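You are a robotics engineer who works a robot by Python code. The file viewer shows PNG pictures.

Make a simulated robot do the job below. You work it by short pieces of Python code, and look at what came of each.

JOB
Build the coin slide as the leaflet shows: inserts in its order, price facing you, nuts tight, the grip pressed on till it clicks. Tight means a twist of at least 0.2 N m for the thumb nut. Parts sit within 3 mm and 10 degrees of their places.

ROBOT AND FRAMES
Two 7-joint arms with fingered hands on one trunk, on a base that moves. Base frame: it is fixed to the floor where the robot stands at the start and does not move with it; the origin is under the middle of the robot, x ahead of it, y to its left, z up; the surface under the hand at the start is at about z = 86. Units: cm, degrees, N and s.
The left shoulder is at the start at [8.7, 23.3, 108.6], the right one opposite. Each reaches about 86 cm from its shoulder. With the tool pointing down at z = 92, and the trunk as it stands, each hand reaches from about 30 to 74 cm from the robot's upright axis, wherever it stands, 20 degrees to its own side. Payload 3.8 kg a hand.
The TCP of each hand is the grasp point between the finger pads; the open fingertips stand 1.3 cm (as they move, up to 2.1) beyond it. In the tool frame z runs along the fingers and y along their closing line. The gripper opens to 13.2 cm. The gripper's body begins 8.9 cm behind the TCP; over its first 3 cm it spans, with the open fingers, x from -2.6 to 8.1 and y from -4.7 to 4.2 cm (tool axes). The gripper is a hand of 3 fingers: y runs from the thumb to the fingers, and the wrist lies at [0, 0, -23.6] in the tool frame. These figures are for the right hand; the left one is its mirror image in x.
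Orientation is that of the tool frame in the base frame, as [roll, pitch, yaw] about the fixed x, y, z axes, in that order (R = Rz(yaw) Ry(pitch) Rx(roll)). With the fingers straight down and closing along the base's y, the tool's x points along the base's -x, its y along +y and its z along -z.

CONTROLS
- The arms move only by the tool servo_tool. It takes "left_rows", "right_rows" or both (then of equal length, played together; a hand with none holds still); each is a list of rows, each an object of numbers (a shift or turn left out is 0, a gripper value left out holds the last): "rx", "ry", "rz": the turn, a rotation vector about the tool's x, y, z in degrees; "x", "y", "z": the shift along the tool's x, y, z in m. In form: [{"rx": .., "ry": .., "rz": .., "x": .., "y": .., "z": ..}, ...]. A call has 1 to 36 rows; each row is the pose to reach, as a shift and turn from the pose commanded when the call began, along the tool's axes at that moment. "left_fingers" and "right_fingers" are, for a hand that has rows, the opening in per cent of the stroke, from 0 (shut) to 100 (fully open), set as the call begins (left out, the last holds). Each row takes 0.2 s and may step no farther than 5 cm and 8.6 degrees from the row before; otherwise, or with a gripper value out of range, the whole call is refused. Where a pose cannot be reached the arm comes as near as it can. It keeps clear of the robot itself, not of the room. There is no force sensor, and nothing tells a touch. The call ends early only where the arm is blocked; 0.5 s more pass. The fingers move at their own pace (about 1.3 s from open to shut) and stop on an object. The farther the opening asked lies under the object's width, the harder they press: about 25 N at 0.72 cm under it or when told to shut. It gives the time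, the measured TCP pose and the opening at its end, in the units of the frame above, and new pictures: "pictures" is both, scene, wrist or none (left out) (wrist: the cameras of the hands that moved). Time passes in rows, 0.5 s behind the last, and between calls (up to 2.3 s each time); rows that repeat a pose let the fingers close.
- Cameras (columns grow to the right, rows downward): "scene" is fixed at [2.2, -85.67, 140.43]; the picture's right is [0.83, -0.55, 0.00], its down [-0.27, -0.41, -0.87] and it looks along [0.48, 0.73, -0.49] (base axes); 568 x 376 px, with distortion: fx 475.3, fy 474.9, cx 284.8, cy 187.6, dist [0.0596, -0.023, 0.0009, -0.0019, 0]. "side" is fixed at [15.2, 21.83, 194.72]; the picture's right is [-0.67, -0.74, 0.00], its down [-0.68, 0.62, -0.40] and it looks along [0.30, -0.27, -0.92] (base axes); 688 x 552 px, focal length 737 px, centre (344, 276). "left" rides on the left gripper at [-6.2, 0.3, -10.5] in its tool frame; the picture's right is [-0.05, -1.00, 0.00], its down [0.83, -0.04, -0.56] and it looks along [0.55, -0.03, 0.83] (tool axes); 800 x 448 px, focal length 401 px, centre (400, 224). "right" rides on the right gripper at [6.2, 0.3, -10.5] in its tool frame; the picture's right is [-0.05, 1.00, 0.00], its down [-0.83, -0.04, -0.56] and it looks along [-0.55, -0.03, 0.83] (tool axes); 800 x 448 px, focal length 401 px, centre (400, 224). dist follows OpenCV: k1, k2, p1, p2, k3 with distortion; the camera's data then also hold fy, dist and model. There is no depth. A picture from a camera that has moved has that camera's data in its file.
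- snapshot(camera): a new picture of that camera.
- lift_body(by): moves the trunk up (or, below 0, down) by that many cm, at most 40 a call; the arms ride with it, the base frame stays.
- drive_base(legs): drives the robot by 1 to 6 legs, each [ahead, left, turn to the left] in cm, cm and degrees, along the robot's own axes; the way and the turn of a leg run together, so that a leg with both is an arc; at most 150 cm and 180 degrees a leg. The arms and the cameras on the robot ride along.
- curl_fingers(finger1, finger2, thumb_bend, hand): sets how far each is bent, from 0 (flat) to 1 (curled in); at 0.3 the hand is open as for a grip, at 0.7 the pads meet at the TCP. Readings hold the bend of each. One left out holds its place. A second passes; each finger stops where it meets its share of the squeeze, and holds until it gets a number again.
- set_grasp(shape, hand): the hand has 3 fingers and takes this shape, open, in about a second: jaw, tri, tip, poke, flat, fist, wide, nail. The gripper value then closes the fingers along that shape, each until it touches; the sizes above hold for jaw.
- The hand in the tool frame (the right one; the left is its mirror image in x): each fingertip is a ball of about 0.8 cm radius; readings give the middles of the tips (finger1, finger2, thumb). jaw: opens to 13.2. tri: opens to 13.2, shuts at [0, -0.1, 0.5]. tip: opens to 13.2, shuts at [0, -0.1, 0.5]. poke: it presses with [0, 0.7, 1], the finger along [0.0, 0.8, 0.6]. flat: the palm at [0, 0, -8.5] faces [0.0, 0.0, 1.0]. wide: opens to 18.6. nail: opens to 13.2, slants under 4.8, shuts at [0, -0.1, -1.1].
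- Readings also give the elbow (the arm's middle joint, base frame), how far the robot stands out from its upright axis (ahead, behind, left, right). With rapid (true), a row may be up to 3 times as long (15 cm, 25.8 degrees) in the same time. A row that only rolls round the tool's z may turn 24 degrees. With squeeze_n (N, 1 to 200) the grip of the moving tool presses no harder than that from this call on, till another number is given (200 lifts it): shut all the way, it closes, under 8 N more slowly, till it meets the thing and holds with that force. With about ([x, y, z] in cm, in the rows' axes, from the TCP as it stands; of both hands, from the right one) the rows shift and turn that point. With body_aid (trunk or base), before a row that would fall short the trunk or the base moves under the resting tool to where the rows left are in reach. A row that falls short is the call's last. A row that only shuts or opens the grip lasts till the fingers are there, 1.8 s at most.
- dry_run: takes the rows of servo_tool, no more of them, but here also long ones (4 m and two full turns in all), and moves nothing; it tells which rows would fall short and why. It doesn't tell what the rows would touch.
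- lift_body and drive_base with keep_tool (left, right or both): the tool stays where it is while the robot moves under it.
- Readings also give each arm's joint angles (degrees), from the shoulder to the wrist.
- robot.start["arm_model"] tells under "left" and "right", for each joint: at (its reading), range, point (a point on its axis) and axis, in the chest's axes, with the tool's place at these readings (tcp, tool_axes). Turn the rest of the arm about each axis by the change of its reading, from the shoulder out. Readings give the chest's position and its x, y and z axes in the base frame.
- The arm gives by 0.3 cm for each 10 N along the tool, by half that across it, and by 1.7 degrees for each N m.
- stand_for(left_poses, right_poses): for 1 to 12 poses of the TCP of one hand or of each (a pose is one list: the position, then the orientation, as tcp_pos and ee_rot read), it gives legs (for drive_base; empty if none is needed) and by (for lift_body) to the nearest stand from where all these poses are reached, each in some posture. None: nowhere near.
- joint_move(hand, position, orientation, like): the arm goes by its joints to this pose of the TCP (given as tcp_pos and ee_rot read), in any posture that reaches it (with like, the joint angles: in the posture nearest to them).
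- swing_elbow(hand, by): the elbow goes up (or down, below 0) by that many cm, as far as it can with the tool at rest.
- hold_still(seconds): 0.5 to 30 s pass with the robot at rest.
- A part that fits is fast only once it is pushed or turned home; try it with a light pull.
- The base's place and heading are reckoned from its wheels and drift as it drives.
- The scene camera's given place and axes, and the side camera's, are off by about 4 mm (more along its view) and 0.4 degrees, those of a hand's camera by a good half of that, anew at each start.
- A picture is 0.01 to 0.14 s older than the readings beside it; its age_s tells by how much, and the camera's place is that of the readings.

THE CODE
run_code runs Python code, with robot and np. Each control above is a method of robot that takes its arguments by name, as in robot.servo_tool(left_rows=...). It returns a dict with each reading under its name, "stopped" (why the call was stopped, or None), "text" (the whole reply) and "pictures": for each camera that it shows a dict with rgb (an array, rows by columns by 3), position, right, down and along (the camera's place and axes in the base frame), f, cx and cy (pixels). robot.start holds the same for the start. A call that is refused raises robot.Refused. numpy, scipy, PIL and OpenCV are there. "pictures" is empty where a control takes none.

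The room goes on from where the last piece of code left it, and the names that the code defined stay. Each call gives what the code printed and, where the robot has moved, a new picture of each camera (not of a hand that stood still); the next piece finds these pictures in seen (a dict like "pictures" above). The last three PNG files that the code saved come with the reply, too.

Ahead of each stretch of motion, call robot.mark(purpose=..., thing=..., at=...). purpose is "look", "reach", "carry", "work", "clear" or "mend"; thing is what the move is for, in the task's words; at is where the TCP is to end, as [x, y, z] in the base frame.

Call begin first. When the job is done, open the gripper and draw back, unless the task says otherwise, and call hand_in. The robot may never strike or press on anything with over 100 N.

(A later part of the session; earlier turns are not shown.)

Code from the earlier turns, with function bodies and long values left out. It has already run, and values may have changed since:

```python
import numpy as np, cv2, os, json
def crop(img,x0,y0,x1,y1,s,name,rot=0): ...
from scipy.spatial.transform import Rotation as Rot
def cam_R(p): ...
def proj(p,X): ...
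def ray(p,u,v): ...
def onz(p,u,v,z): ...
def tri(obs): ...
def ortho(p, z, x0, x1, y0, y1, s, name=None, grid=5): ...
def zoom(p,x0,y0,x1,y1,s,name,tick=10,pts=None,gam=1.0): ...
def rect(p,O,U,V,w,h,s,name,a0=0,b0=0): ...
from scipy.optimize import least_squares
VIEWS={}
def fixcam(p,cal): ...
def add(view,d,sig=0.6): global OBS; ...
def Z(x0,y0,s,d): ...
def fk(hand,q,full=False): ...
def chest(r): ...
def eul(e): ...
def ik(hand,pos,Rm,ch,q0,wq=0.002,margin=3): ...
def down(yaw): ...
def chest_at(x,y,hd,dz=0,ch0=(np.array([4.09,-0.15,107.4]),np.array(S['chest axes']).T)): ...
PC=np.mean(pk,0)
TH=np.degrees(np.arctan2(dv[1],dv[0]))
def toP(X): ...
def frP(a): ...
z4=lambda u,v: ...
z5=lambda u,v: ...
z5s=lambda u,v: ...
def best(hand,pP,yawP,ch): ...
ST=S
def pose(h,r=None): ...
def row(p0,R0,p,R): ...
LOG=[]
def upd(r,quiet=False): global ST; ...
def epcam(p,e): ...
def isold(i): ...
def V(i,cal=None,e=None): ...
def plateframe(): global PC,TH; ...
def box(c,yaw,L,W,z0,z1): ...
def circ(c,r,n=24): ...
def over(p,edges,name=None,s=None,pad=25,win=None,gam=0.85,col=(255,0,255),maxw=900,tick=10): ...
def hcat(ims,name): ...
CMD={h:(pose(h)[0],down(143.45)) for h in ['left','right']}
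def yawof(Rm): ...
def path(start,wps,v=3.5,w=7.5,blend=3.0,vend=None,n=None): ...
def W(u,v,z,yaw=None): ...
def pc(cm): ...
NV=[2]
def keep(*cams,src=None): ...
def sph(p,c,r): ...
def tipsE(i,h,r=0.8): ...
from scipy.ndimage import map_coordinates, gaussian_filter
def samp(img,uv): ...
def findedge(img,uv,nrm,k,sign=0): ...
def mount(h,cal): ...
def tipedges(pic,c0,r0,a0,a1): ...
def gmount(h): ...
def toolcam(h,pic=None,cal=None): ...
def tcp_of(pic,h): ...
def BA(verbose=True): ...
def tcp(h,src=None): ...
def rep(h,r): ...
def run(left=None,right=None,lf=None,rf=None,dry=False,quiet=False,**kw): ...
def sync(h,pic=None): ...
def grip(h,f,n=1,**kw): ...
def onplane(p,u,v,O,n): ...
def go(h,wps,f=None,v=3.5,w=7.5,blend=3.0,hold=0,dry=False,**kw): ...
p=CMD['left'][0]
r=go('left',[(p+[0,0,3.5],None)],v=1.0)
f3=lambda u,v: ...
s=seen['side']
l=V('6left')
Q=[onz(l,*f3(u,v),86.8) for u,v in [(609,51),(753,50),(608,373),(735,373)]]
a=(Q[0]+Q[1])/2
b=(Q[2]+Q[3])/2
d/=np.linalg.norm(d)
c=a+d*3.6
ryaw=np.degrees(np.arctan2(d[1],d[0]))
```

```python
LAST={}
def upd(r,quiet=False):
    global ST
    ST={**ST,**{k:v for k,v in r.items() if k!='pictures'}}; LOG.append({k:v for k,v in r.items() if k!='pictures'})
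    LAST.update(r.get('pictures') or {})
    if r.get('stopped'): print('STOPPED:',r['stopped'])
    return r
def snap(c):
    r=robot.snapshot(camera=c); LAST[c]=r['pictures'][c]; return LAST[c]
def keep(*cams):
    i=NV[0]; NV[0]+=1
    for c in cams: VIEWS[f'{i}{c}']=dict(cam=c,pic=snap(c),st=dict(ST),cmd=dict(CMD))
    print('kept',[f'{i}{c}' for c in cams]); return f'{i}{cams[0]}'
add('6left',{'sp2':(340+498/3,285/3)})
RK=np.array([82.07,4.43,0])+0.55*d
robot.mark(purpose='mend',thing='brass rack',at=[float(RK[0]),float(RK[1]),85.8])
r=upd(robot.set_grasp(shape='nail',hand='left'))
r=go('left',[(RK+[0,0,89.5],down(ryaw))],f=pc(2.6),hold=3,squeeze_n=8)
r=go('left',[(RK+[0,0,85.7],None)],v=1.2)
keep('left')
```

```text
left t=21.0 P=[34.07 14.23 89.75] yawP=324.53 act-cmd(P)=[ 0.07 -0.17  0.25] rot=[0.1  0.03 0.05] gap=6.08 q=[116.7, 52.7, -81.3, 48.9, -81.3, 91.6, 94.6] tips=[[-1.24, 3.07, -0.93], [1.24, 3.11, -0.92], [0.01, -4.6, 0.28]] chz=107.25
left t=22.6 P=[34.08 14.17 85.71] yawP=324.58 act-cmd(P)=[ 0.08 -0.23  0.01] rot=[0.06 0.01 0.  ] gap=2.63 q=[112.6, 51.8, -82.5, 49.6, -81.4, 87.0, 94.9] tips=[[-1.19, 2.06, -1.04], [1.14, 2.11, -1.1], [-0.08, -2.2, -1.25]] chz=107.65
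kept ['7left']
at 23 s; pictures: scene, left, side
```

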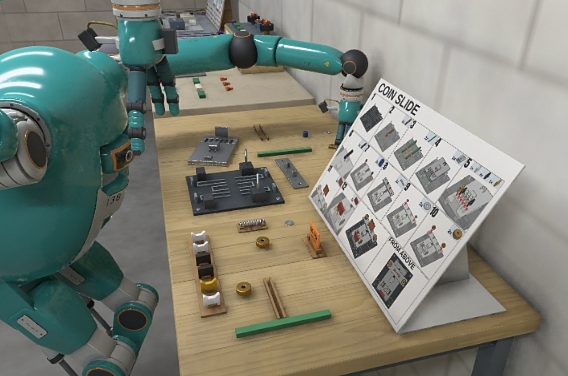

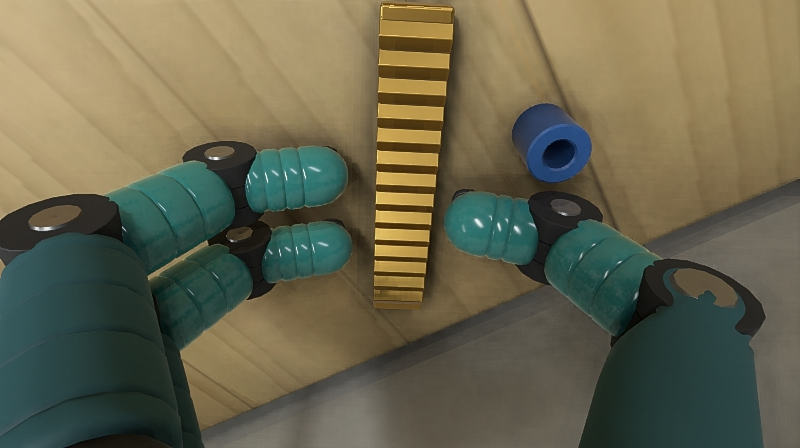

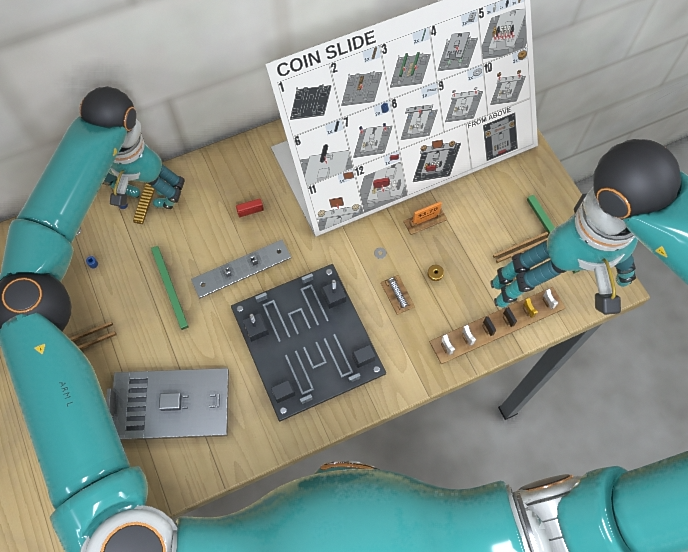

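```python
def planez(pa,pb,win,zs,n=(0,0,1)):
    u,v=np.meshgrid(np.arange(win[0],win[2],1.)+.5,np.arange(win[1],win[3],1.)+.5)
    D=np.stack([(u-400)/400.6,(v-224)/400.6,np.ones_like(u)],-1)@cam_R(pa)
    ga=pa['rgb'].astype(float).mean(2); gb=pb['rgb'].astype(float).mean(2); A=samp(ga,np.stack([u,v],-1)); hp=lambda x:gaussian_filter(x,1)-gaussian_filter(x,5); A=hp(A); out=[]
    for z in zs:
        X=pa['position']+D*((z-pa['position'][2])/D[...,2])[...,None]; uv=proj(pb,X.reshape(-1,3)).reshape(u.shape+(2,))
        B=hp(samp(gb,uv)); out.append(np.corrcoef(A.ravel(),B.ravel())[0,1])
    j=int(np.argmax(out)); return round(zs[j],2),round(out[j],2)
zs=np.arange(85.4,86.5,0.02)
for a,b,w in [('7left','4left',[60,20,330,120]),('7left','4left',[600,20,790,160]),('7left','6left',[60,20,330,120]),('7left','6left',[600,20,790,160]),('3left','2left',[440,20,620,150]),('5left','4left',[600,20,790,120]),('5left','4left',[60,20,330,110])]:
    print(a,b,w,planez(V(a),V(b),w,zs))
zoom(LAST['left'],280,120,540,300,4,'a.png',gam=0.6);
```

```text
7left 4left [60, 20, 330, 120] (np.float64(86.32), np.float64(0.85))
7left 4left [600, 20, 790, 160] (np.float64(85.4), np.float64(0.6))
7left 6left [60, 20, 330, 120] (np.float64(86.32), np.float64(0.85))
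7left 6left [600, 20, 790, 160] (np.float64(85.54), np.float64(0.75))
3left 2left [440, 20, 620, 150] (np.float64(85.4), np.float64(0.66))
5left 4left [600, 20, 790, 120] (np.float64(86.48), np.float64(0.56))
5left 4left [60, 20, 330, 110] (np.float64(85.4), np.float64(0.3))
at 23 s; pictures: a.png
```

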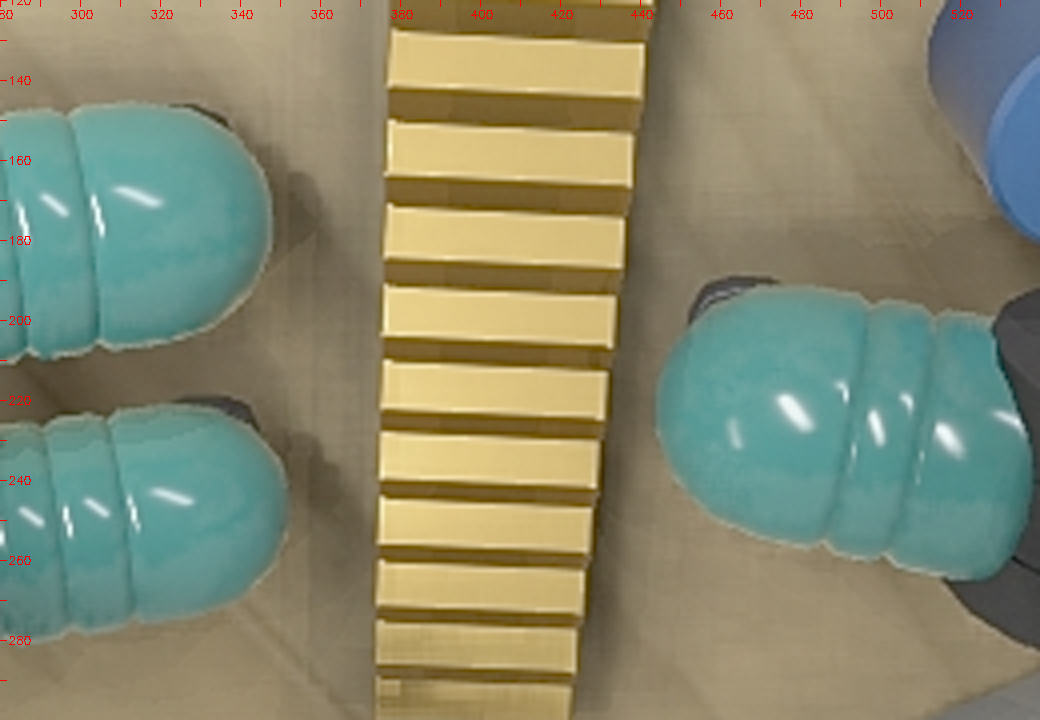

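```python
hcat([zoom(LAST['left'],365,0,470,50,6,None),zoom(LAST['left'],365,270,440,320,6,None)],'a.png')
```

```text
at 23 s; pictures: a.png
```

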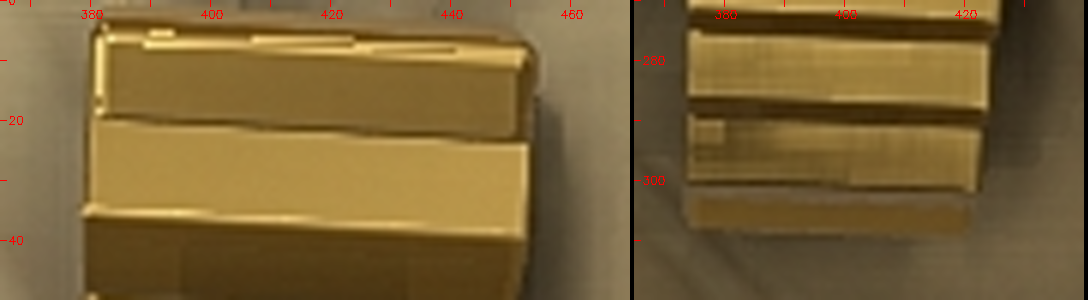

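```python
l=V('7left')
for z in (86.4,86.5,86.6): print(z,np.linalg.norm(onz(l,416.5,6.5,z)-onz(l,397.5,308.7,z)),np.linalg.norm(onz(l,380,6,z)-onz(l,454,9,z)))
print((onz(l,416.5,6.5,86.55)+onz(l,397.5,308.7,86.55))/2)
```

```text
86.4 9.08004192644626 1.594223636695022
86.5 8.986937055005045 1.5778767973361918
86.6 8.893832183563836 1.561529957977373
[82.14  4.32 86.55]
at 23 s; pictures: none, as the robot has not moved
```

```python
def rel(h,dt=(0,0,0),dP=(0,0,0),yaw=0):
    p,Rm=CMD[h]; return (p+Rm@np.array(dt,float)+eul([0,0,TH])@np.array(dP,float), eul([0,0,yaw])@Rm)
r=go('left',[rel('left',(0,-0.2,0.35))],v=1)
r=grip('left',0,squeeze_n=8)
```

```text
left t=23.3 P=[34.18 14.43 85.6 ] yawP=324.47 act-cmd(P)=[ 0.07 -0.13  0.25] rot=[0.09 0.05 0.11] gap=2.69 q=[112.3, 51.9, -82.5, 49.5, -81.4, 86.8, 94.7] tips=[[-1.19, 2.06, -1.04], [1.14, 2.11, -1.1], [-0.08, -2.2, -1.25]] chz=107.66
left t=24.0 P=[34.17 14.43 85.62] yawP=324.47 act-cmd(P)=[ 0.05 -0.13  0.27] rot=[0.1  0.09 0.11] gap=1.57 q=[112.4, 51.9, -82.4, 49.6, -81.4, 86.8, 94.7] tips=[[-1.31, 1.48, -1.11], [1.25, 1.45, -1.1], [-0.01, -1.74, -1.26]] chz=107.66
at 24 s; pictures: scene, left, side
```

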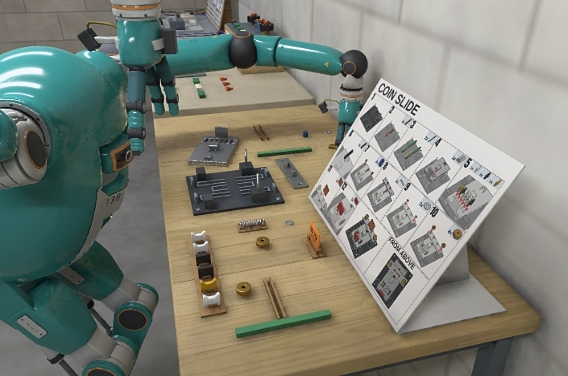

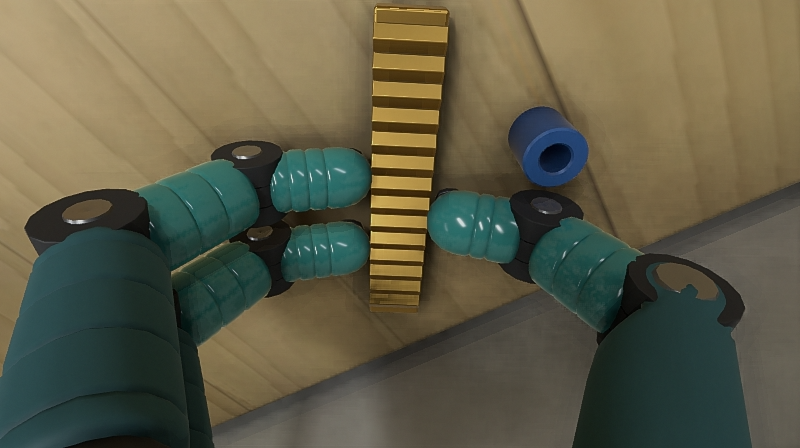

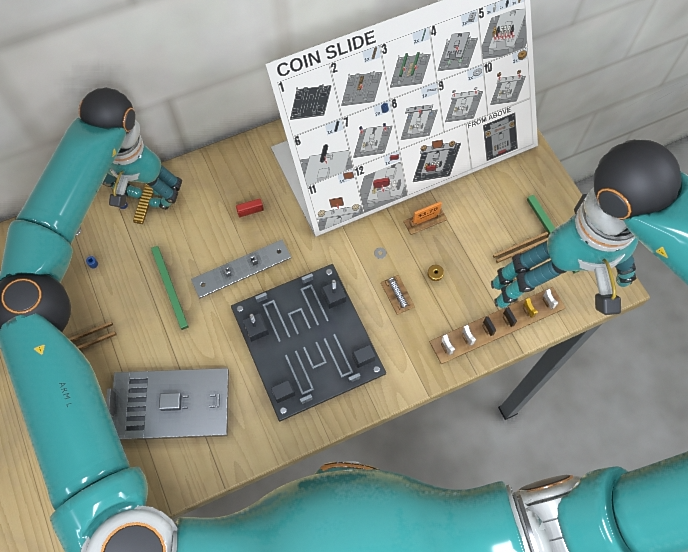

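```python
keep('left')
robot.mark(purpose='carry',thing='brass rack',at=[float(PC[0]),float(PC[1]),86.6])
r=go('left',[rel('left',dP=(0,0,3.5))],v=0.8)
```

```text
kept ['8left']
left t=25.7 P=[34.24 14.57 88.94] yawP=324.48 act-cmd(P)=[0.13 0.   0.09] rot=[ 0.12 -0.    0.1 ] gap=1.18 q=[115.3, 52.4, -82.0, 48.6, -81.0, 90.2, 94.1] tips=[[-1.28, 1.26, -1.11], [1.3, 1.38, -1.02], [-0.04, -1.66, -1.17]] chz=107.65
at 26 s; pictures: scene, left, side
```

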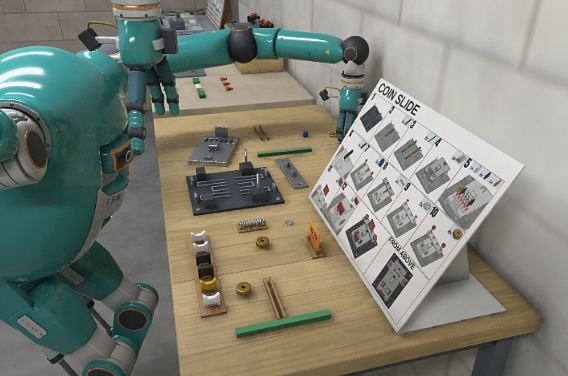

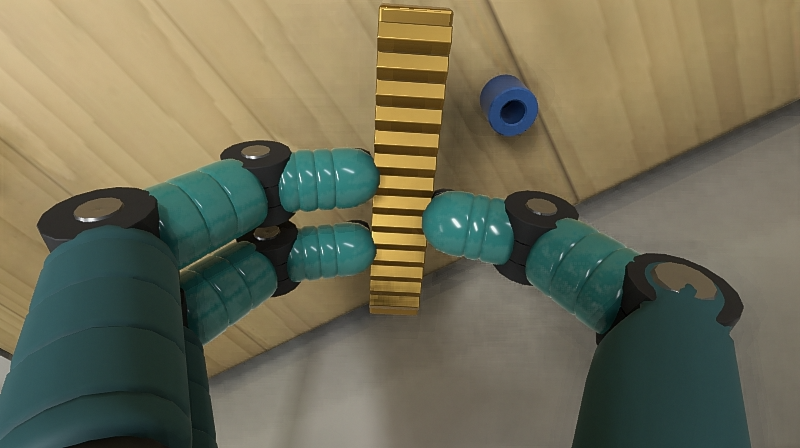

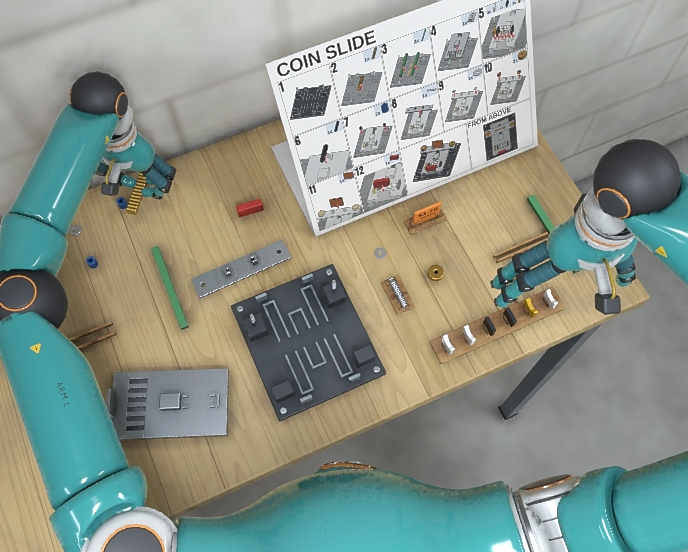

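```python
keep('left')
wp=[W(29,12,95.5,290),W(12,3,96.5,205),W(0.3,0,95,180),W(0.3,0,89.2)]
go('left',wp,dry=True)
r=go('left',wp,v=3,w=7.5,blend=4)
i=keep('left')
```

```text
kept ['9left']
every row is in reach
left t=31.0 P=[ 0.23 -0.04 89.43] yawP=180.23 act-cmd(P)=[-0.07 -0.04  0.23] rot=[-0.04  0.24 -0.23] gap=1.17 q=[116.7, 47.7, -73.0, 116.5, -81.9, 89.7, 23.1] tips=[[-1.28, 1.26, -1.11], [1.3, 1.38, -1.02], [-0.04, -1.66, -1.17]] chz=107.77
kept ['10left']
at 31 s; pictures: scene, left, side
```

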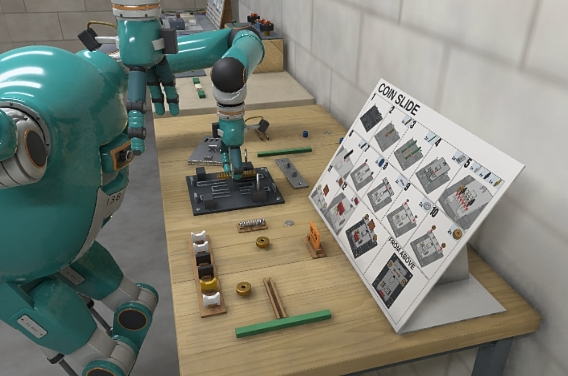

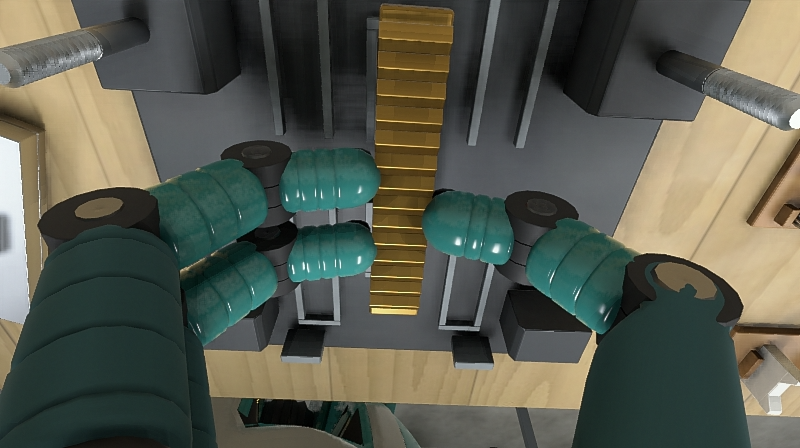

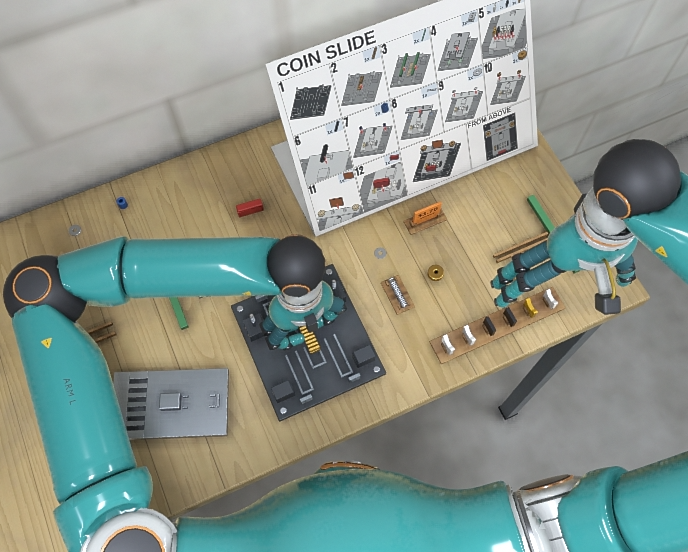

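```python
def Tm(x,c=(0,0,0)):
    R=Rot.from_rotvec(x[3:6],degrees=True).as_matrix(); c=np.array(c,float); return R,c-R@c+x[:3]
def topface(u0,u1,v0,v1,z,pol=0,skip=''):
    P=[np.array(q,float) for q in [(u0,v0,z),(u1,v0,z),(u1,v1,z),(u0,v1,z)]]; c=np.mean(P,0)
    return [(P[i],P[(i+1)%4],c,pol) for i in range(4) if str(i) not in skip]
ZW=87.15
WALLS=[]
for vc,hw,hl in [(3.2,.68,7.58),(0,.88,4.58),(-3.2,.68,7.58)]:
    for su in (1,-1):
        for sv in (1,-1): WALLS+=topface(su*1.2,su*hl,vc+sv*hw,vc+sv*(hw+.25),ZW,1,'1')
        WALLS+=topface(su*hl,su*(hl+.25),vc-hw,vc+hw,ZW,1,'02')
def handmask(pic,extra=()):
    im=pic['rgb'].astype(float); g=gaussian_filter(im,(1,1,0)); m=((g[...,1]-g[...,0])>14)&((g[...,2]-g[...,0])>10)&((g[...,2]-g[...,0])>0.6*(g[...,1]-g[...,0]))
    m=cv2.morphologyEx(m.astype(np.uint8),cv2.MORPH_OPEN,np.ones((5,5),np.uint8))
    m=cv2.dilate(cv2.morphologyEx(m,cv2.MORPH_CLOSE,np.ones((45,45),np.uint8)),np.ones((7,7),np.uint8))
    for poly in extra: cv2.fillPoly(m,[np.array(poly,np.int32)],1)
    return m>0
def measure(p,segs,k,mask=None,step=5,gmin=3):
    X=[];Tn=[];C=[];pol=[]
    for s in segs:
        a,b=s[0],s[1]; L=np.linalg.norm(np.diff(proj(p,[a,b]),axis=0)); n=int(min(60,max(1,L/step)))
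        for t in (np.arange(n)+.5)/n: X.append(a+(b-a)*t);Tn.append((b-a)/np.linalg.norm(b-a));C.append(s[2] if len(s)>2 else a);pol.append(s[3] if len(s)>3 else 0)
    X,Tn,C,pol=map(np.array,(X,Tn,C,pol)); uv=proj(p,X); t=proj(p,X+.01*Tn)-uv; t/=np.linalg.norm(t,axis=1)[:,None]; n=np.c_[-t[:,1],t[:,0]]
    sg=np.sign(((proj(p,C)-uv)*n).sum(1)); sg[sg==0]=1; n*=sg[:,None]
    H,W_=p['rgb'].shape[:2]; ok=(uv[:,0]>3)&(uv[:,0]<W_-3)&(uv[:,1]>2)&(uv[:,1]<H-2)
    if mask is not None: ok&=~mask[np.clip(uv[:,1].astype(int),0,H-1),np.clip(uv[:,0].astype(int),0,W_-1)]
    im=p['rgb'].astype(float); ts=np.arange(-k,k+.01,.25)
    pr=np.mean([samp(im,(uv+t*o)[:,None,:]+ts[None,:,None]*n[:,None,:]) for o in (-1.2,0,1.2)],0)
    g=gaussian_filter(np.gradient(pr,.25,axis=1),(0,1.5,0)); G=np.where(pol[:,None]==0,np.linalg.norm(g,axis=2)/1.7,g.mean(2)*pol[:,None])
    j=G.argmax(1); ok&=(j>0)&(j<len(ts)-1)&(G.max(1)>gmin)
    return ok,uv+ts[j][:,None]*n,n,X
def movesegs(segs,R,t): return [(R@s[0]+t,R@s[1]+t)+((R@s[2]+t,s[3]) if len(s)>2 else ()) for s in segs]
def fitpose(p,segs,R0,t0,prior,mask=None,ks=(5,3,2,1.5),c=(0,0,0),pts=(),gmin=3):
    """segs in the model frame, X=R0@(dR@x+dt)+t0. returns R,t, inlier pixels"""
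    x=np.zeros(6); prior=np.array(prior,float)
    def RT(x):
        R,t=Tm(x,c); return R0@R,R0@t+t0
    for k in ks:
        R,t=RT(x)
        if len(segs):
            ok,e,n,X=measure(p,movesegs(segs,R,t),k,mask,gmin=gmin); Xm=(X[ok]-t)@R; e=e[ok];n=n[ok]
        else: Xm=np.zeros((0,3));e=n=np.zeros((0,2))
        def f(x):
            R,t=RT(x); r=[((proj(p,Xm@R.T+t)-e)*n).sum(1)/.7 if len(Xm) else [],x/prior]
            for X_,u,v in pts: r.append((proj(p,R@np.array(X_)+t)[0]-[u,v])/.25)
            return np.concatenate(r)
        s=least_squares(f,x,loss='cauchy',f_scale=1.0 if k<4 else 2.5) if len(Xm) else least_squares(f,x); x=s.x
    res=s.fun[:len(Xm)]*.7; sd_=np.sqrt(np.diag(np.linalg.inv(s.jac.T@s.jac)))
    print('fit',x,'sd',sd_,'n',len(Xm),'med %.2f'%(np.median(np.abs(res)) if len(res) else 0),('ptres %s'%(s.fun[len(Xm)+6:]*.25) if len(pts) else ''))
    return RT(x)+(e,)
def inP(p):
    q=dict(p); Rz=eul([0,0,TH]); q['position']=toP(p['position'])
    for k in ['right','down','along']: q[k]=Rz.T@np.array(p[k])
    return q
def recam(p,R,t):
    q=dict(p); q['position']=R.T@(p['position']-t)
    for k in ['right','down','along']: q[k]=R.T@np.array(p[k])
    return q
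def E2(segs): return [(s[0],s[1]) for s in segs]
I3=np.eye(3)
for i in ['0left','1left','1right']:
    p=inP(V(i)); fitpose(p,WALLS,I3,np.zeros(3),[.3,.3,.3,.1,.1,.3],handmask(p),c=(0,0,87),ks=(2,1.5,1.5))
p=inP(V('10left')); m=handmask(p,[[(376,0),(458,0),(420,320),(367,320)],[(0,100),(300,135),(300,290),(200,448),(0,448)],[(500,185),(800,185),(800,448),(500,448)]])
R,t,e=fitpose(p,WALLS,I3,np.zeros(3),[.3,.3,.3,.15,.15,.3],m,c=(0,0,87)); pP=recam(p,R,t)
over(pP,E2(WALLS),'a.png',win=[240,0,580,380],s=3,gam=.6);
```

```text
fit [-0.01 -0.01 -0.03 -0.01 -0.02 -0.04] sd [0.01 0.   0.01 0.09 0.08 0.03] n 447 med 0.24 
fit [-0.04  0.04 -0.03 -0.02  0.    0.03] sd [0.01 0.01 0.02 0.09 0.08 0.05] n 370 med 0.24 
fit [ 0.06 -0.04 -0.01 -0.04 -0.09 -0.17] sd [0.05 0.05 0.08 0.12 0.22 0.15] n 254 med 0.25 
fit [-0.16 -0.05  0.06 -0.35 -0.13  0.09] sd [0.01 0.   0.01 0.16 0.09 0.03] n 369 med 0.26 
a.png win [240, 0, 580, 380] s 3
at 31 s; pictures: a.png
```

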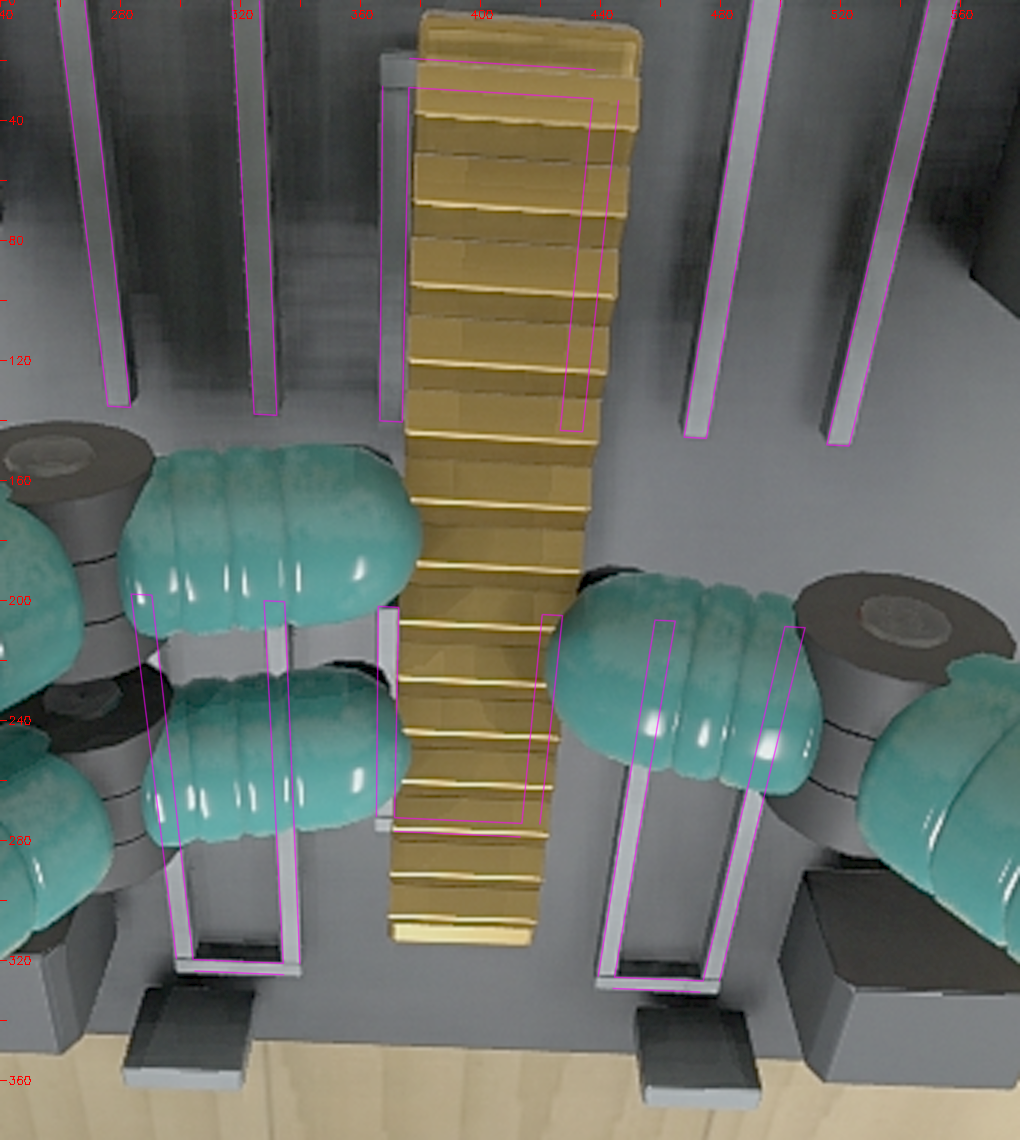

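```python
def show(R,t,nm=''): print(nm,'t',t,'rpy',Rot.from_matrix(R).as_euler('xyz',degrees=True))
g=lambda u,v:(240+u/3,v/3)
pts=[((4.5,.8,.6),*g(418,17)),((4.5,-.8,.6),*g(643,35)),((-4.5,.8,.6),*g(391,941)),((-4.5,-.8,.6),*g(533,944))]
for k,a,b in [(0,(415,114),(637,130)),(1,(413,199),(625,215)),(2,(410,283),(616,297)),(3,(408,359),(606,372)),(4,(406,432),(598,441)),(11,(392,828),(548,835)),(12,(391,874),(541,880)),(13,(389,917),(537,922))]:
    pts+=[((3.9-.6*k,.77,.82),*g(*a)),((3.9-.6*k,-.77,.82),*g(*b))]
Ro,to,_=fitpose(pP,[],I3,np.array([0.7,0,89.7]),[1,1,1,2,2,3],pts=pts,ks=(1,)); show(Ro,to,'rack in P')
def toolpose(pP,h):
    tc=toolcam(h); R=cam_R(pP).T@cam_R(tc); return R,pP['position']-R@tc['position']
Rt,tt=toolpose(pP,'left'); show(Rt,tt,'tool in P'); show(Rt.T@Ro,Rt.T@(to-tt),'rack in tool')
```

```text
fit [ 0.27 -0.08  0.03  0.76  1.3  -0.56] sd [0.   0.   0.01 0.25 0.09 0.03] n 0 med 0.00 ptres [ 0.06 -0.86  0.78 -1.37 -0.91  0.01 -0.05  0.92  1.09 -0.32 -1.2  -0.71  0.76  0.93 -0.78  0.15  0.84  0.43 -1.12 -0.04  0.64  0.73 -0.89  0.28
  0.5   0.34 -1.13  0.94  0.74  0.12 -0.47  0.01  0.57 -0.3   0.05 -0.22  0.76 -0.49 -0.34 -0.2 ]
rack in P t [ 0.97 -0.08 89.73] rpy [ 0.75  1.3  -0.55]
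tool in P t [ 0.4  -0.01 89.36] rpy [ 179.61   -0.37 -179.86]
rack in tool t [-0.57 -0.07 -0.37] rpy [-179.64   -0.93 -179.3 ]
at 31 s; pictures: none, as the robot has not moved
```

```python
def corr(h,Ro,to,Rd,td,tool=None):
    """pose to command so that the object (now Ro,to in the plate frame, seen by camera) gets to Rd,td"""
    Rz=eul([0,0,TH]); dR=Rd@Ro.T; p,Rm=CMD[h]
    tt_=toP(p) if tool is None else tool
    dp=(dR@(tt_-to)+np.array(td))-tt_
    return p+Rz@dp, Rz@dR@Rz.T@Rm
RACKT=(Rt.T@Ro,Rt.T@(to-tt))
tg=corr('left',Ro,to,eul([0.4,3.3,0]),[0,0,87.65],tt)
r=go('left',[(tg[0]+[0,0,.8],tg[1]),tg],v=1)
i=keep('left')
def platefit(i,extra=(),segs=None,prior=[.3,.3,.3,.15,.15,.3],ks=(7,4,2,1.5)):
    p=inP(V(i)); m=handmask(p,extra); R,t,e=fitpose(p,segs or WALLS,I3,np.zeros(3),prior,m,c=(0,0,87),ks=ks); return recam(p,R,t)
def held(pP,h,OT):
    Rt,tt=toolpose(pP,h); Ro,to=Rt@OT[0],Rt@OT[1]+tt; show(Rt,tt,'tool'); show(Ro,to,'part'); return Ro,to,tt
def boxm(L,W,z0,z1,R,t,c=(0,0)): return movesegs(box(c,0,L,W,z0,z1),R,t)
pP=platefit(i,[[(376,0),(458,0),(420,320),(367,320)],[(0,100),(300,135),(300,290),(200,448),(0,448)],[(500,185),(800,185),(800,448),(500,448)]])
Ro,to,tt=held(pP,'left',RACKT)
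over(pP,E2(WALLS)+boxm(9,1.6,0,.6,Ro,to),'a.png',win=[240,0,580,380],s=3,gam=.6);
```

```text
left t=32.2 P=[-0.7   0.04 87.29] yawP=180.33 act-cmd(P)=[-0.01 -0.03  0.15] rot=[-0.   -0.3   0.24] gap=1.13 q=[114.3, 47.2, -73.9, 118.0, -83.7, 87.7, 24.3] tips=[[-1.28, 1.26, -1.11], [1.3, 1.38, -1.02], [-0.09, -1.59, -1.06]] chz=107.77
kept ['11left']
fit [-0.1  -0.04  0.05 -0.08 -0.22  0.11] sd [0.02 0.   0.01 0.11 0.07 0.03] n 389 med 0.45 
tool t [-0.59  0.08 87.25] rpy [-179.74   -1.93 -179.78]
part t [-0.01  0.01 87.6 ] rpy [ 0.08  2.85 -0.49]
a.png win [240, 0, 580, 380] s 3
at 32 s; pictures: scene, left, side, a.png
```

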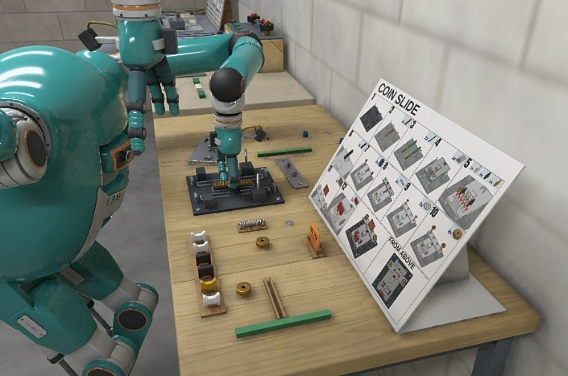

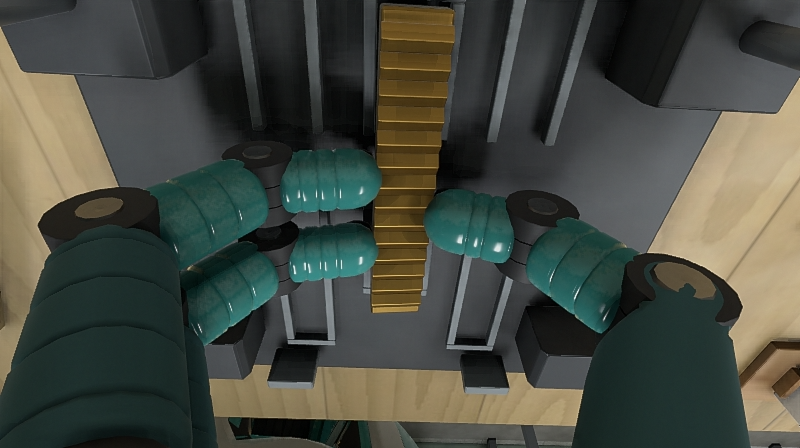

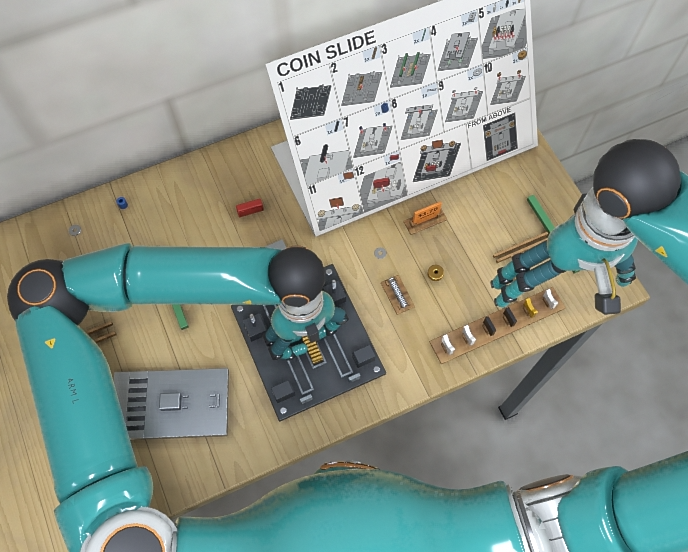

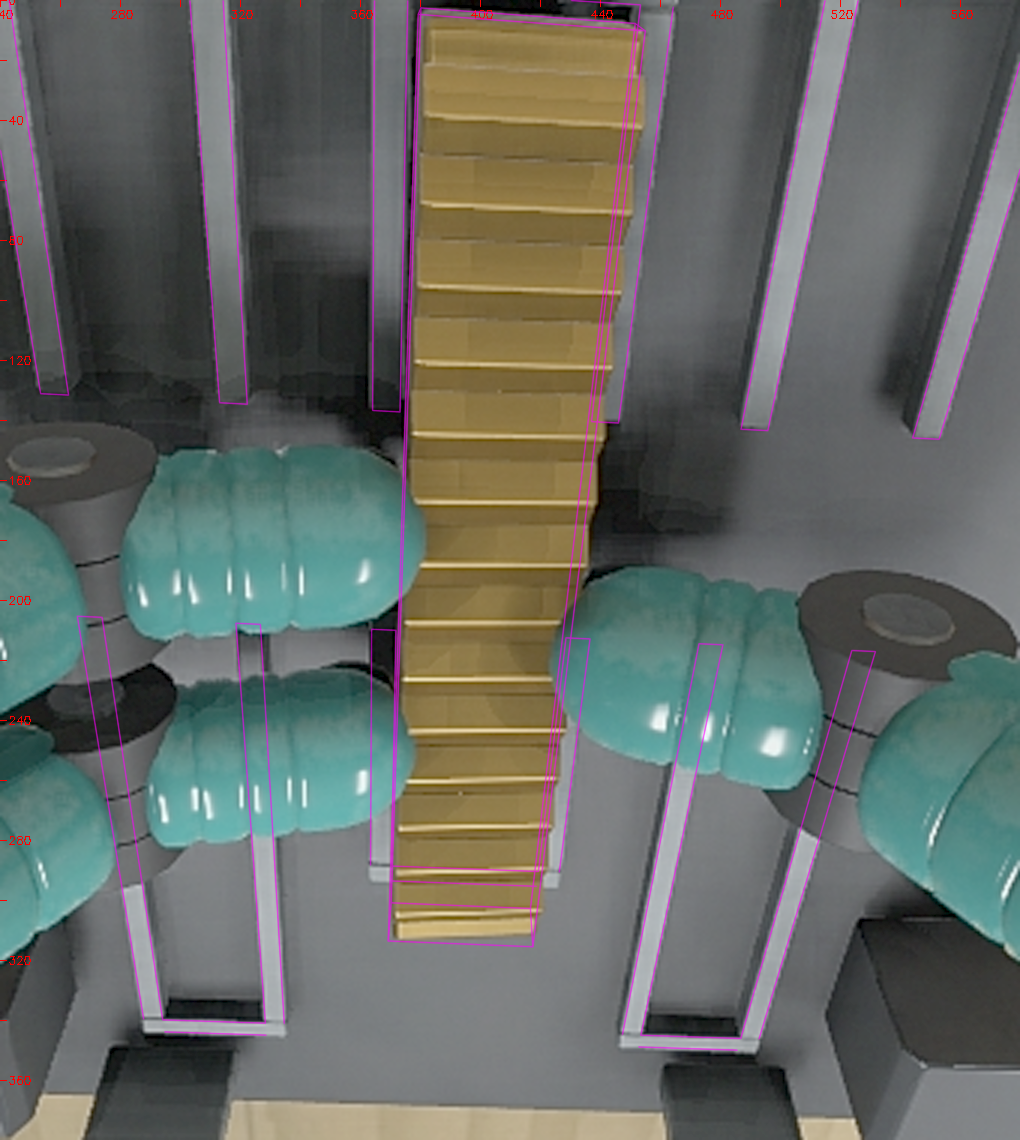

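```python
pts=[((4.5,.8,.6),*g(423,16)),((4.5,-.8,.6),*g(645,28)),((-4.5,.8,.6),*g(396,939)),((-4.5,-.8,.6),*g(535,934))]
for k,a,b in [(0,(423,115),(643,127)),(1,(420,202),(632,212)),(2,(418,286),(621,293)),(3,(415,363),(612,368)),(4,(412,434),(604,437)),(11,(399,829),(551,824)),(12,(397,874),(547,869)),(13,(395,916),(542,909))]:
    pts+=[((3.9-.6*k,.79,.83),*g(*a)),((3.9-.6*k,-.79,.83),*g(*b))]
Ro,to,_=fitpose(pP,[],Ro,to,[1,1,1,10,2,3],pts=pts,ks=(1,)); show(Ro,to,'rack in P')
print(np.array([Ro@[a,b,0]+to for a in (4.5,-4.5) for b in (.8,-.8)]))
```

```text
fit [ 0.01  0.03 -0.06  6.13 -0.48  0.08] sd [0.   0.   0.01 0.23 0.09 0.03] n 0 med 0.00 ptres [ 0.04 -0.36  0.73  0.24 -1.19  0.23  0.1   0.02  0.27 -0.17 -0.47 -0.5   0.23  0.51 -0.44  0.04 -0.06  0.07 -0.17 -0.12  0.05  0.05 -0.33 -0.09
  0.21  0.32 -0.61  0.3  -0.03 -0.1   0.78  0.16  0.12 -0.31  0.27 -0.26  0.3  -0.27  0.19  0.26]
rack in P t [-0.    0.04 87.54] rpy [ 6.21  2.37 -0.44]
[[ 4.51  0.8  87.44]
 [ 4.49 -0.79 87.26]
 [-4.49  0.87 87.81]
 [-4.51 -0.72 87.64]]
at 32 s; pictures: none, as the robot has not moved
```

```python
r=go('left',[rel('left',dP=(0,-0.02,-0.48),yaw=0.55)],v=0.3)
i=keep('left')
pP=platefit(i,[[(376,0),(458,0),(420,320),(367,320)],[(0,100),(300,135),(300,290),(200,448),(0,448)],[(500,185),(800,185),(800,448),(500,448)]])
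show(*toolpose(pP,'left'))
over(pP,E2(WALLS),'a.png',win=[320,0,500,330],s=3,gam=.6);
```

```text
left t=33.3 P=[-0.76  0.   86.67] yawP=180.76 act-cmd(P)=[-0.07 -0.05  0.01] rot=[-0.18  0.23  0.35] gap=1.14 q=[113.7, 47.0, -74.2, 117.5, -83.9, 87.4, 24.5] tips=[[-1.28, 1.26, -1.11], [1.3, 1.38, -1.02], [-0.09, -1.59, -1.06]] chz=107.77
kept ['12left']
fit [-0.15 -0.02 -0.11  0.04 -0.15  0.03] sd [0.01 0.   0.01 0.09 0.06 0.02] n 415 med 0.40 
 t [-0.61  0.02 86.78] rpy [-179.79   -2.39 -179.28]
a.png win [320, 0, 500, 330] s 3
at 33 s; pictures: scene, left, side, a.png
```

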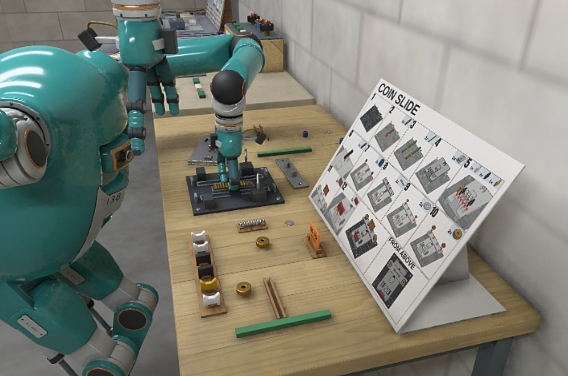

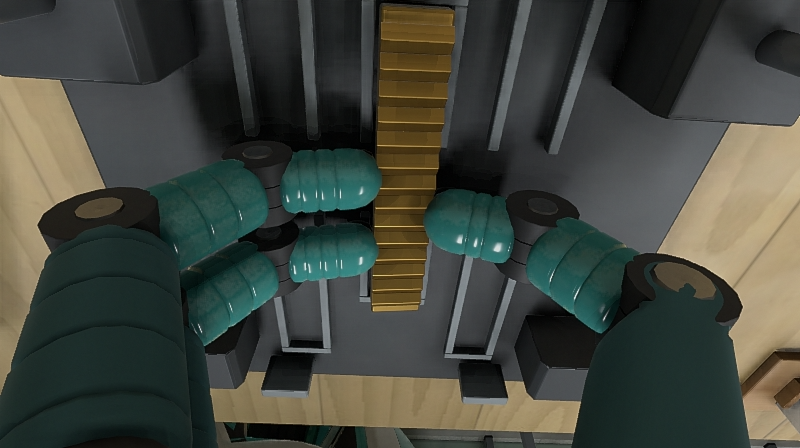

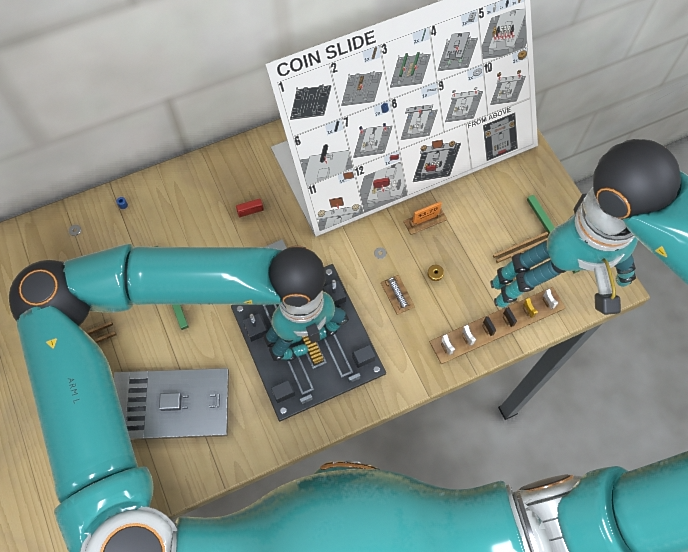

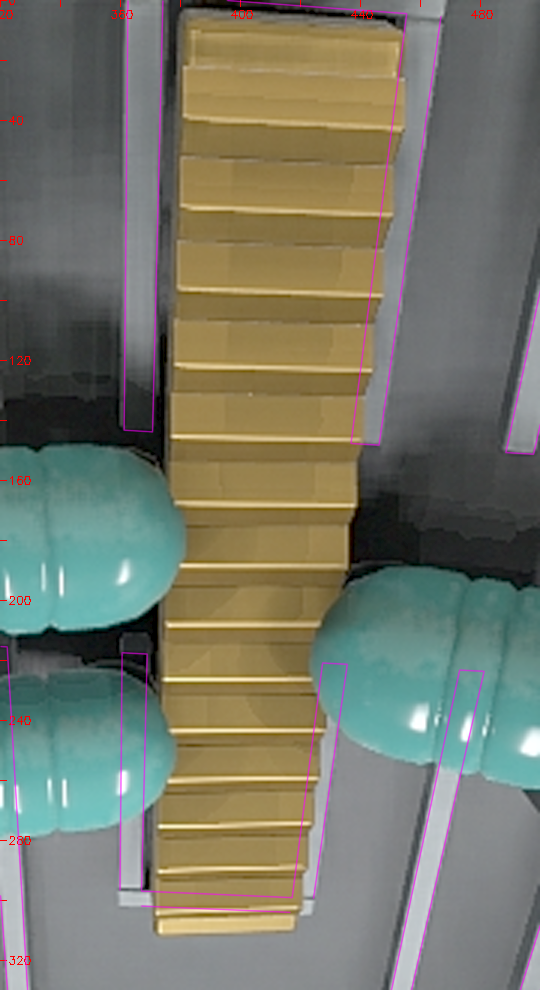

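```python
robot.mark(purpose='clear',thing='brass rack',at=[float(x) for x in frP([-0.6,0,90])])
r=grip('left',pc(2.3),n=2)
r=go('left',[W(-0.6,0,90.5,180)],v=1.5)
i=keep('left')
pP=platefit(i,[[(0,100),(300,135),(300,290),(200,448),(0,448)],[(500,185),(800,185),(800,448),(500,448)]])
ZP=86.7
over(pP,boxm(9,1.6,0,.6,I3,np.array([0,0,ZP])),'a.png',win=[320,0,500,330],s=3,gam=.6);
```

```text
left t=34.7 P=[-0.75  0.04 86.69] yawP=180.77 act-cmd(P)=[-0.07 -0.01  0.03] rot=[-0.17  0.22  0.34] gap=2.3 q=[113.7, 47.0, -74.2, 117.6, -83.9, 87.4, 24.5] tips=[[-1.22, 1.86, -1.06], [1.14, 1.92, -1.12], [-0.04, -2.1, -1.24]] chz=107.77
left t=36.2 P=[-0.75  0.05 90.68] yawP=179.93 act-cmd(P)=[-0.15  0.05  0.18] rot=[-0.03 -0.21  0.07] gap=2.31 q=[119.5, 47.9, -72.4, 117.9, -79.7, 90.2, 24.9] tips=[[-1.22, 1.86, -1.06], [1.14, 1.92, -1.12], [0.0, -1.98, -1.14]] chz=107.44
kept ['13left']
fit [-0.19 -0.03 -0.   -0.   -0.11 -0.06] sd [0.01 0.   0.01 0.11 0.1  0.04] n 408 med 0.48 
a.png win [320, 0, 500, 330] s 3
at 36 s; pictures: scene, left, side, a.png
```

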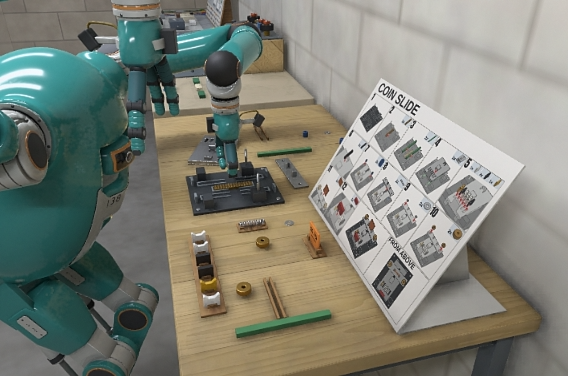

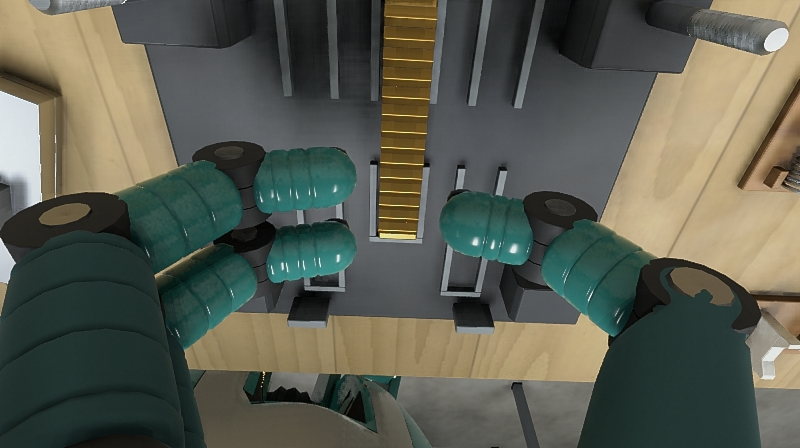

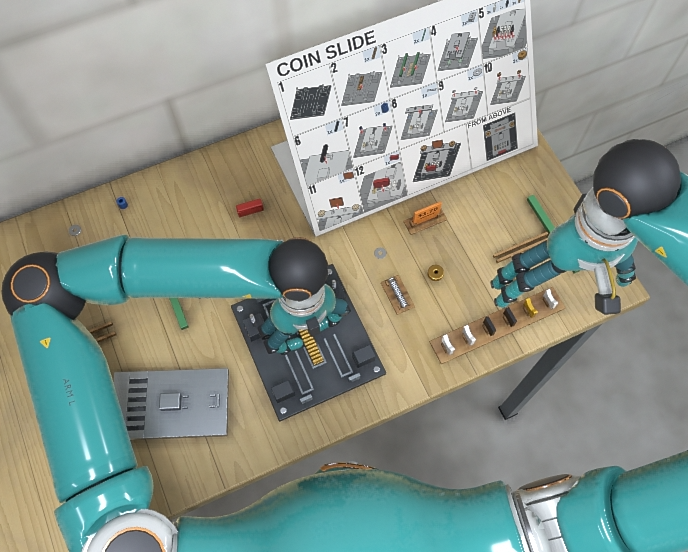

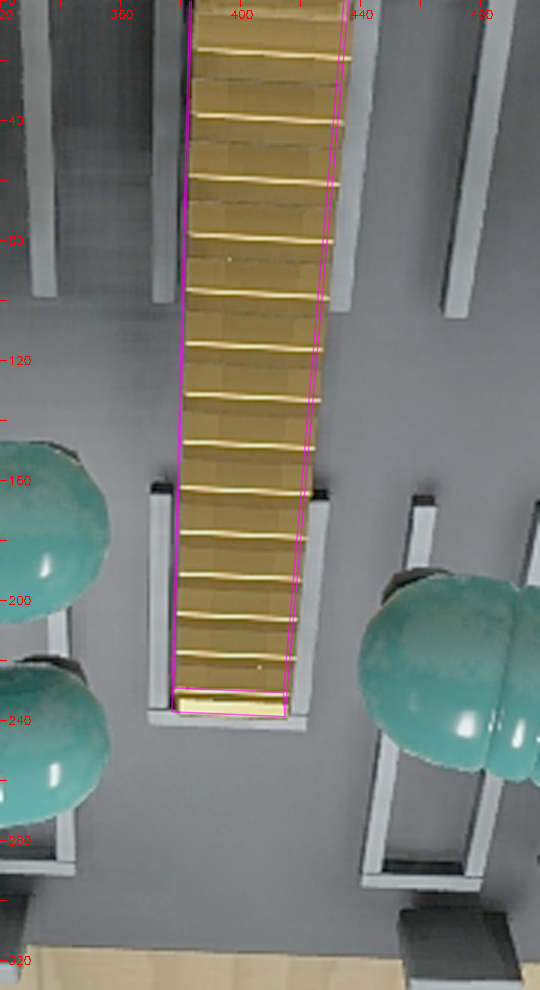

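```python
ZP=86.85; ZT=86.03
hcat([zoom(VIEWS['2left']['pic'],250,195,430,410,3.5,None),zoom(VIEWS['3left']['pic'],200,290,400,448,3.5,None)],'a.png')
zoom(VIEWS['2side']['pic'],95,355,240,450,8,'b.png',gam=.8);
```

```text
at 36 s; pictures: a.png, b.png
```

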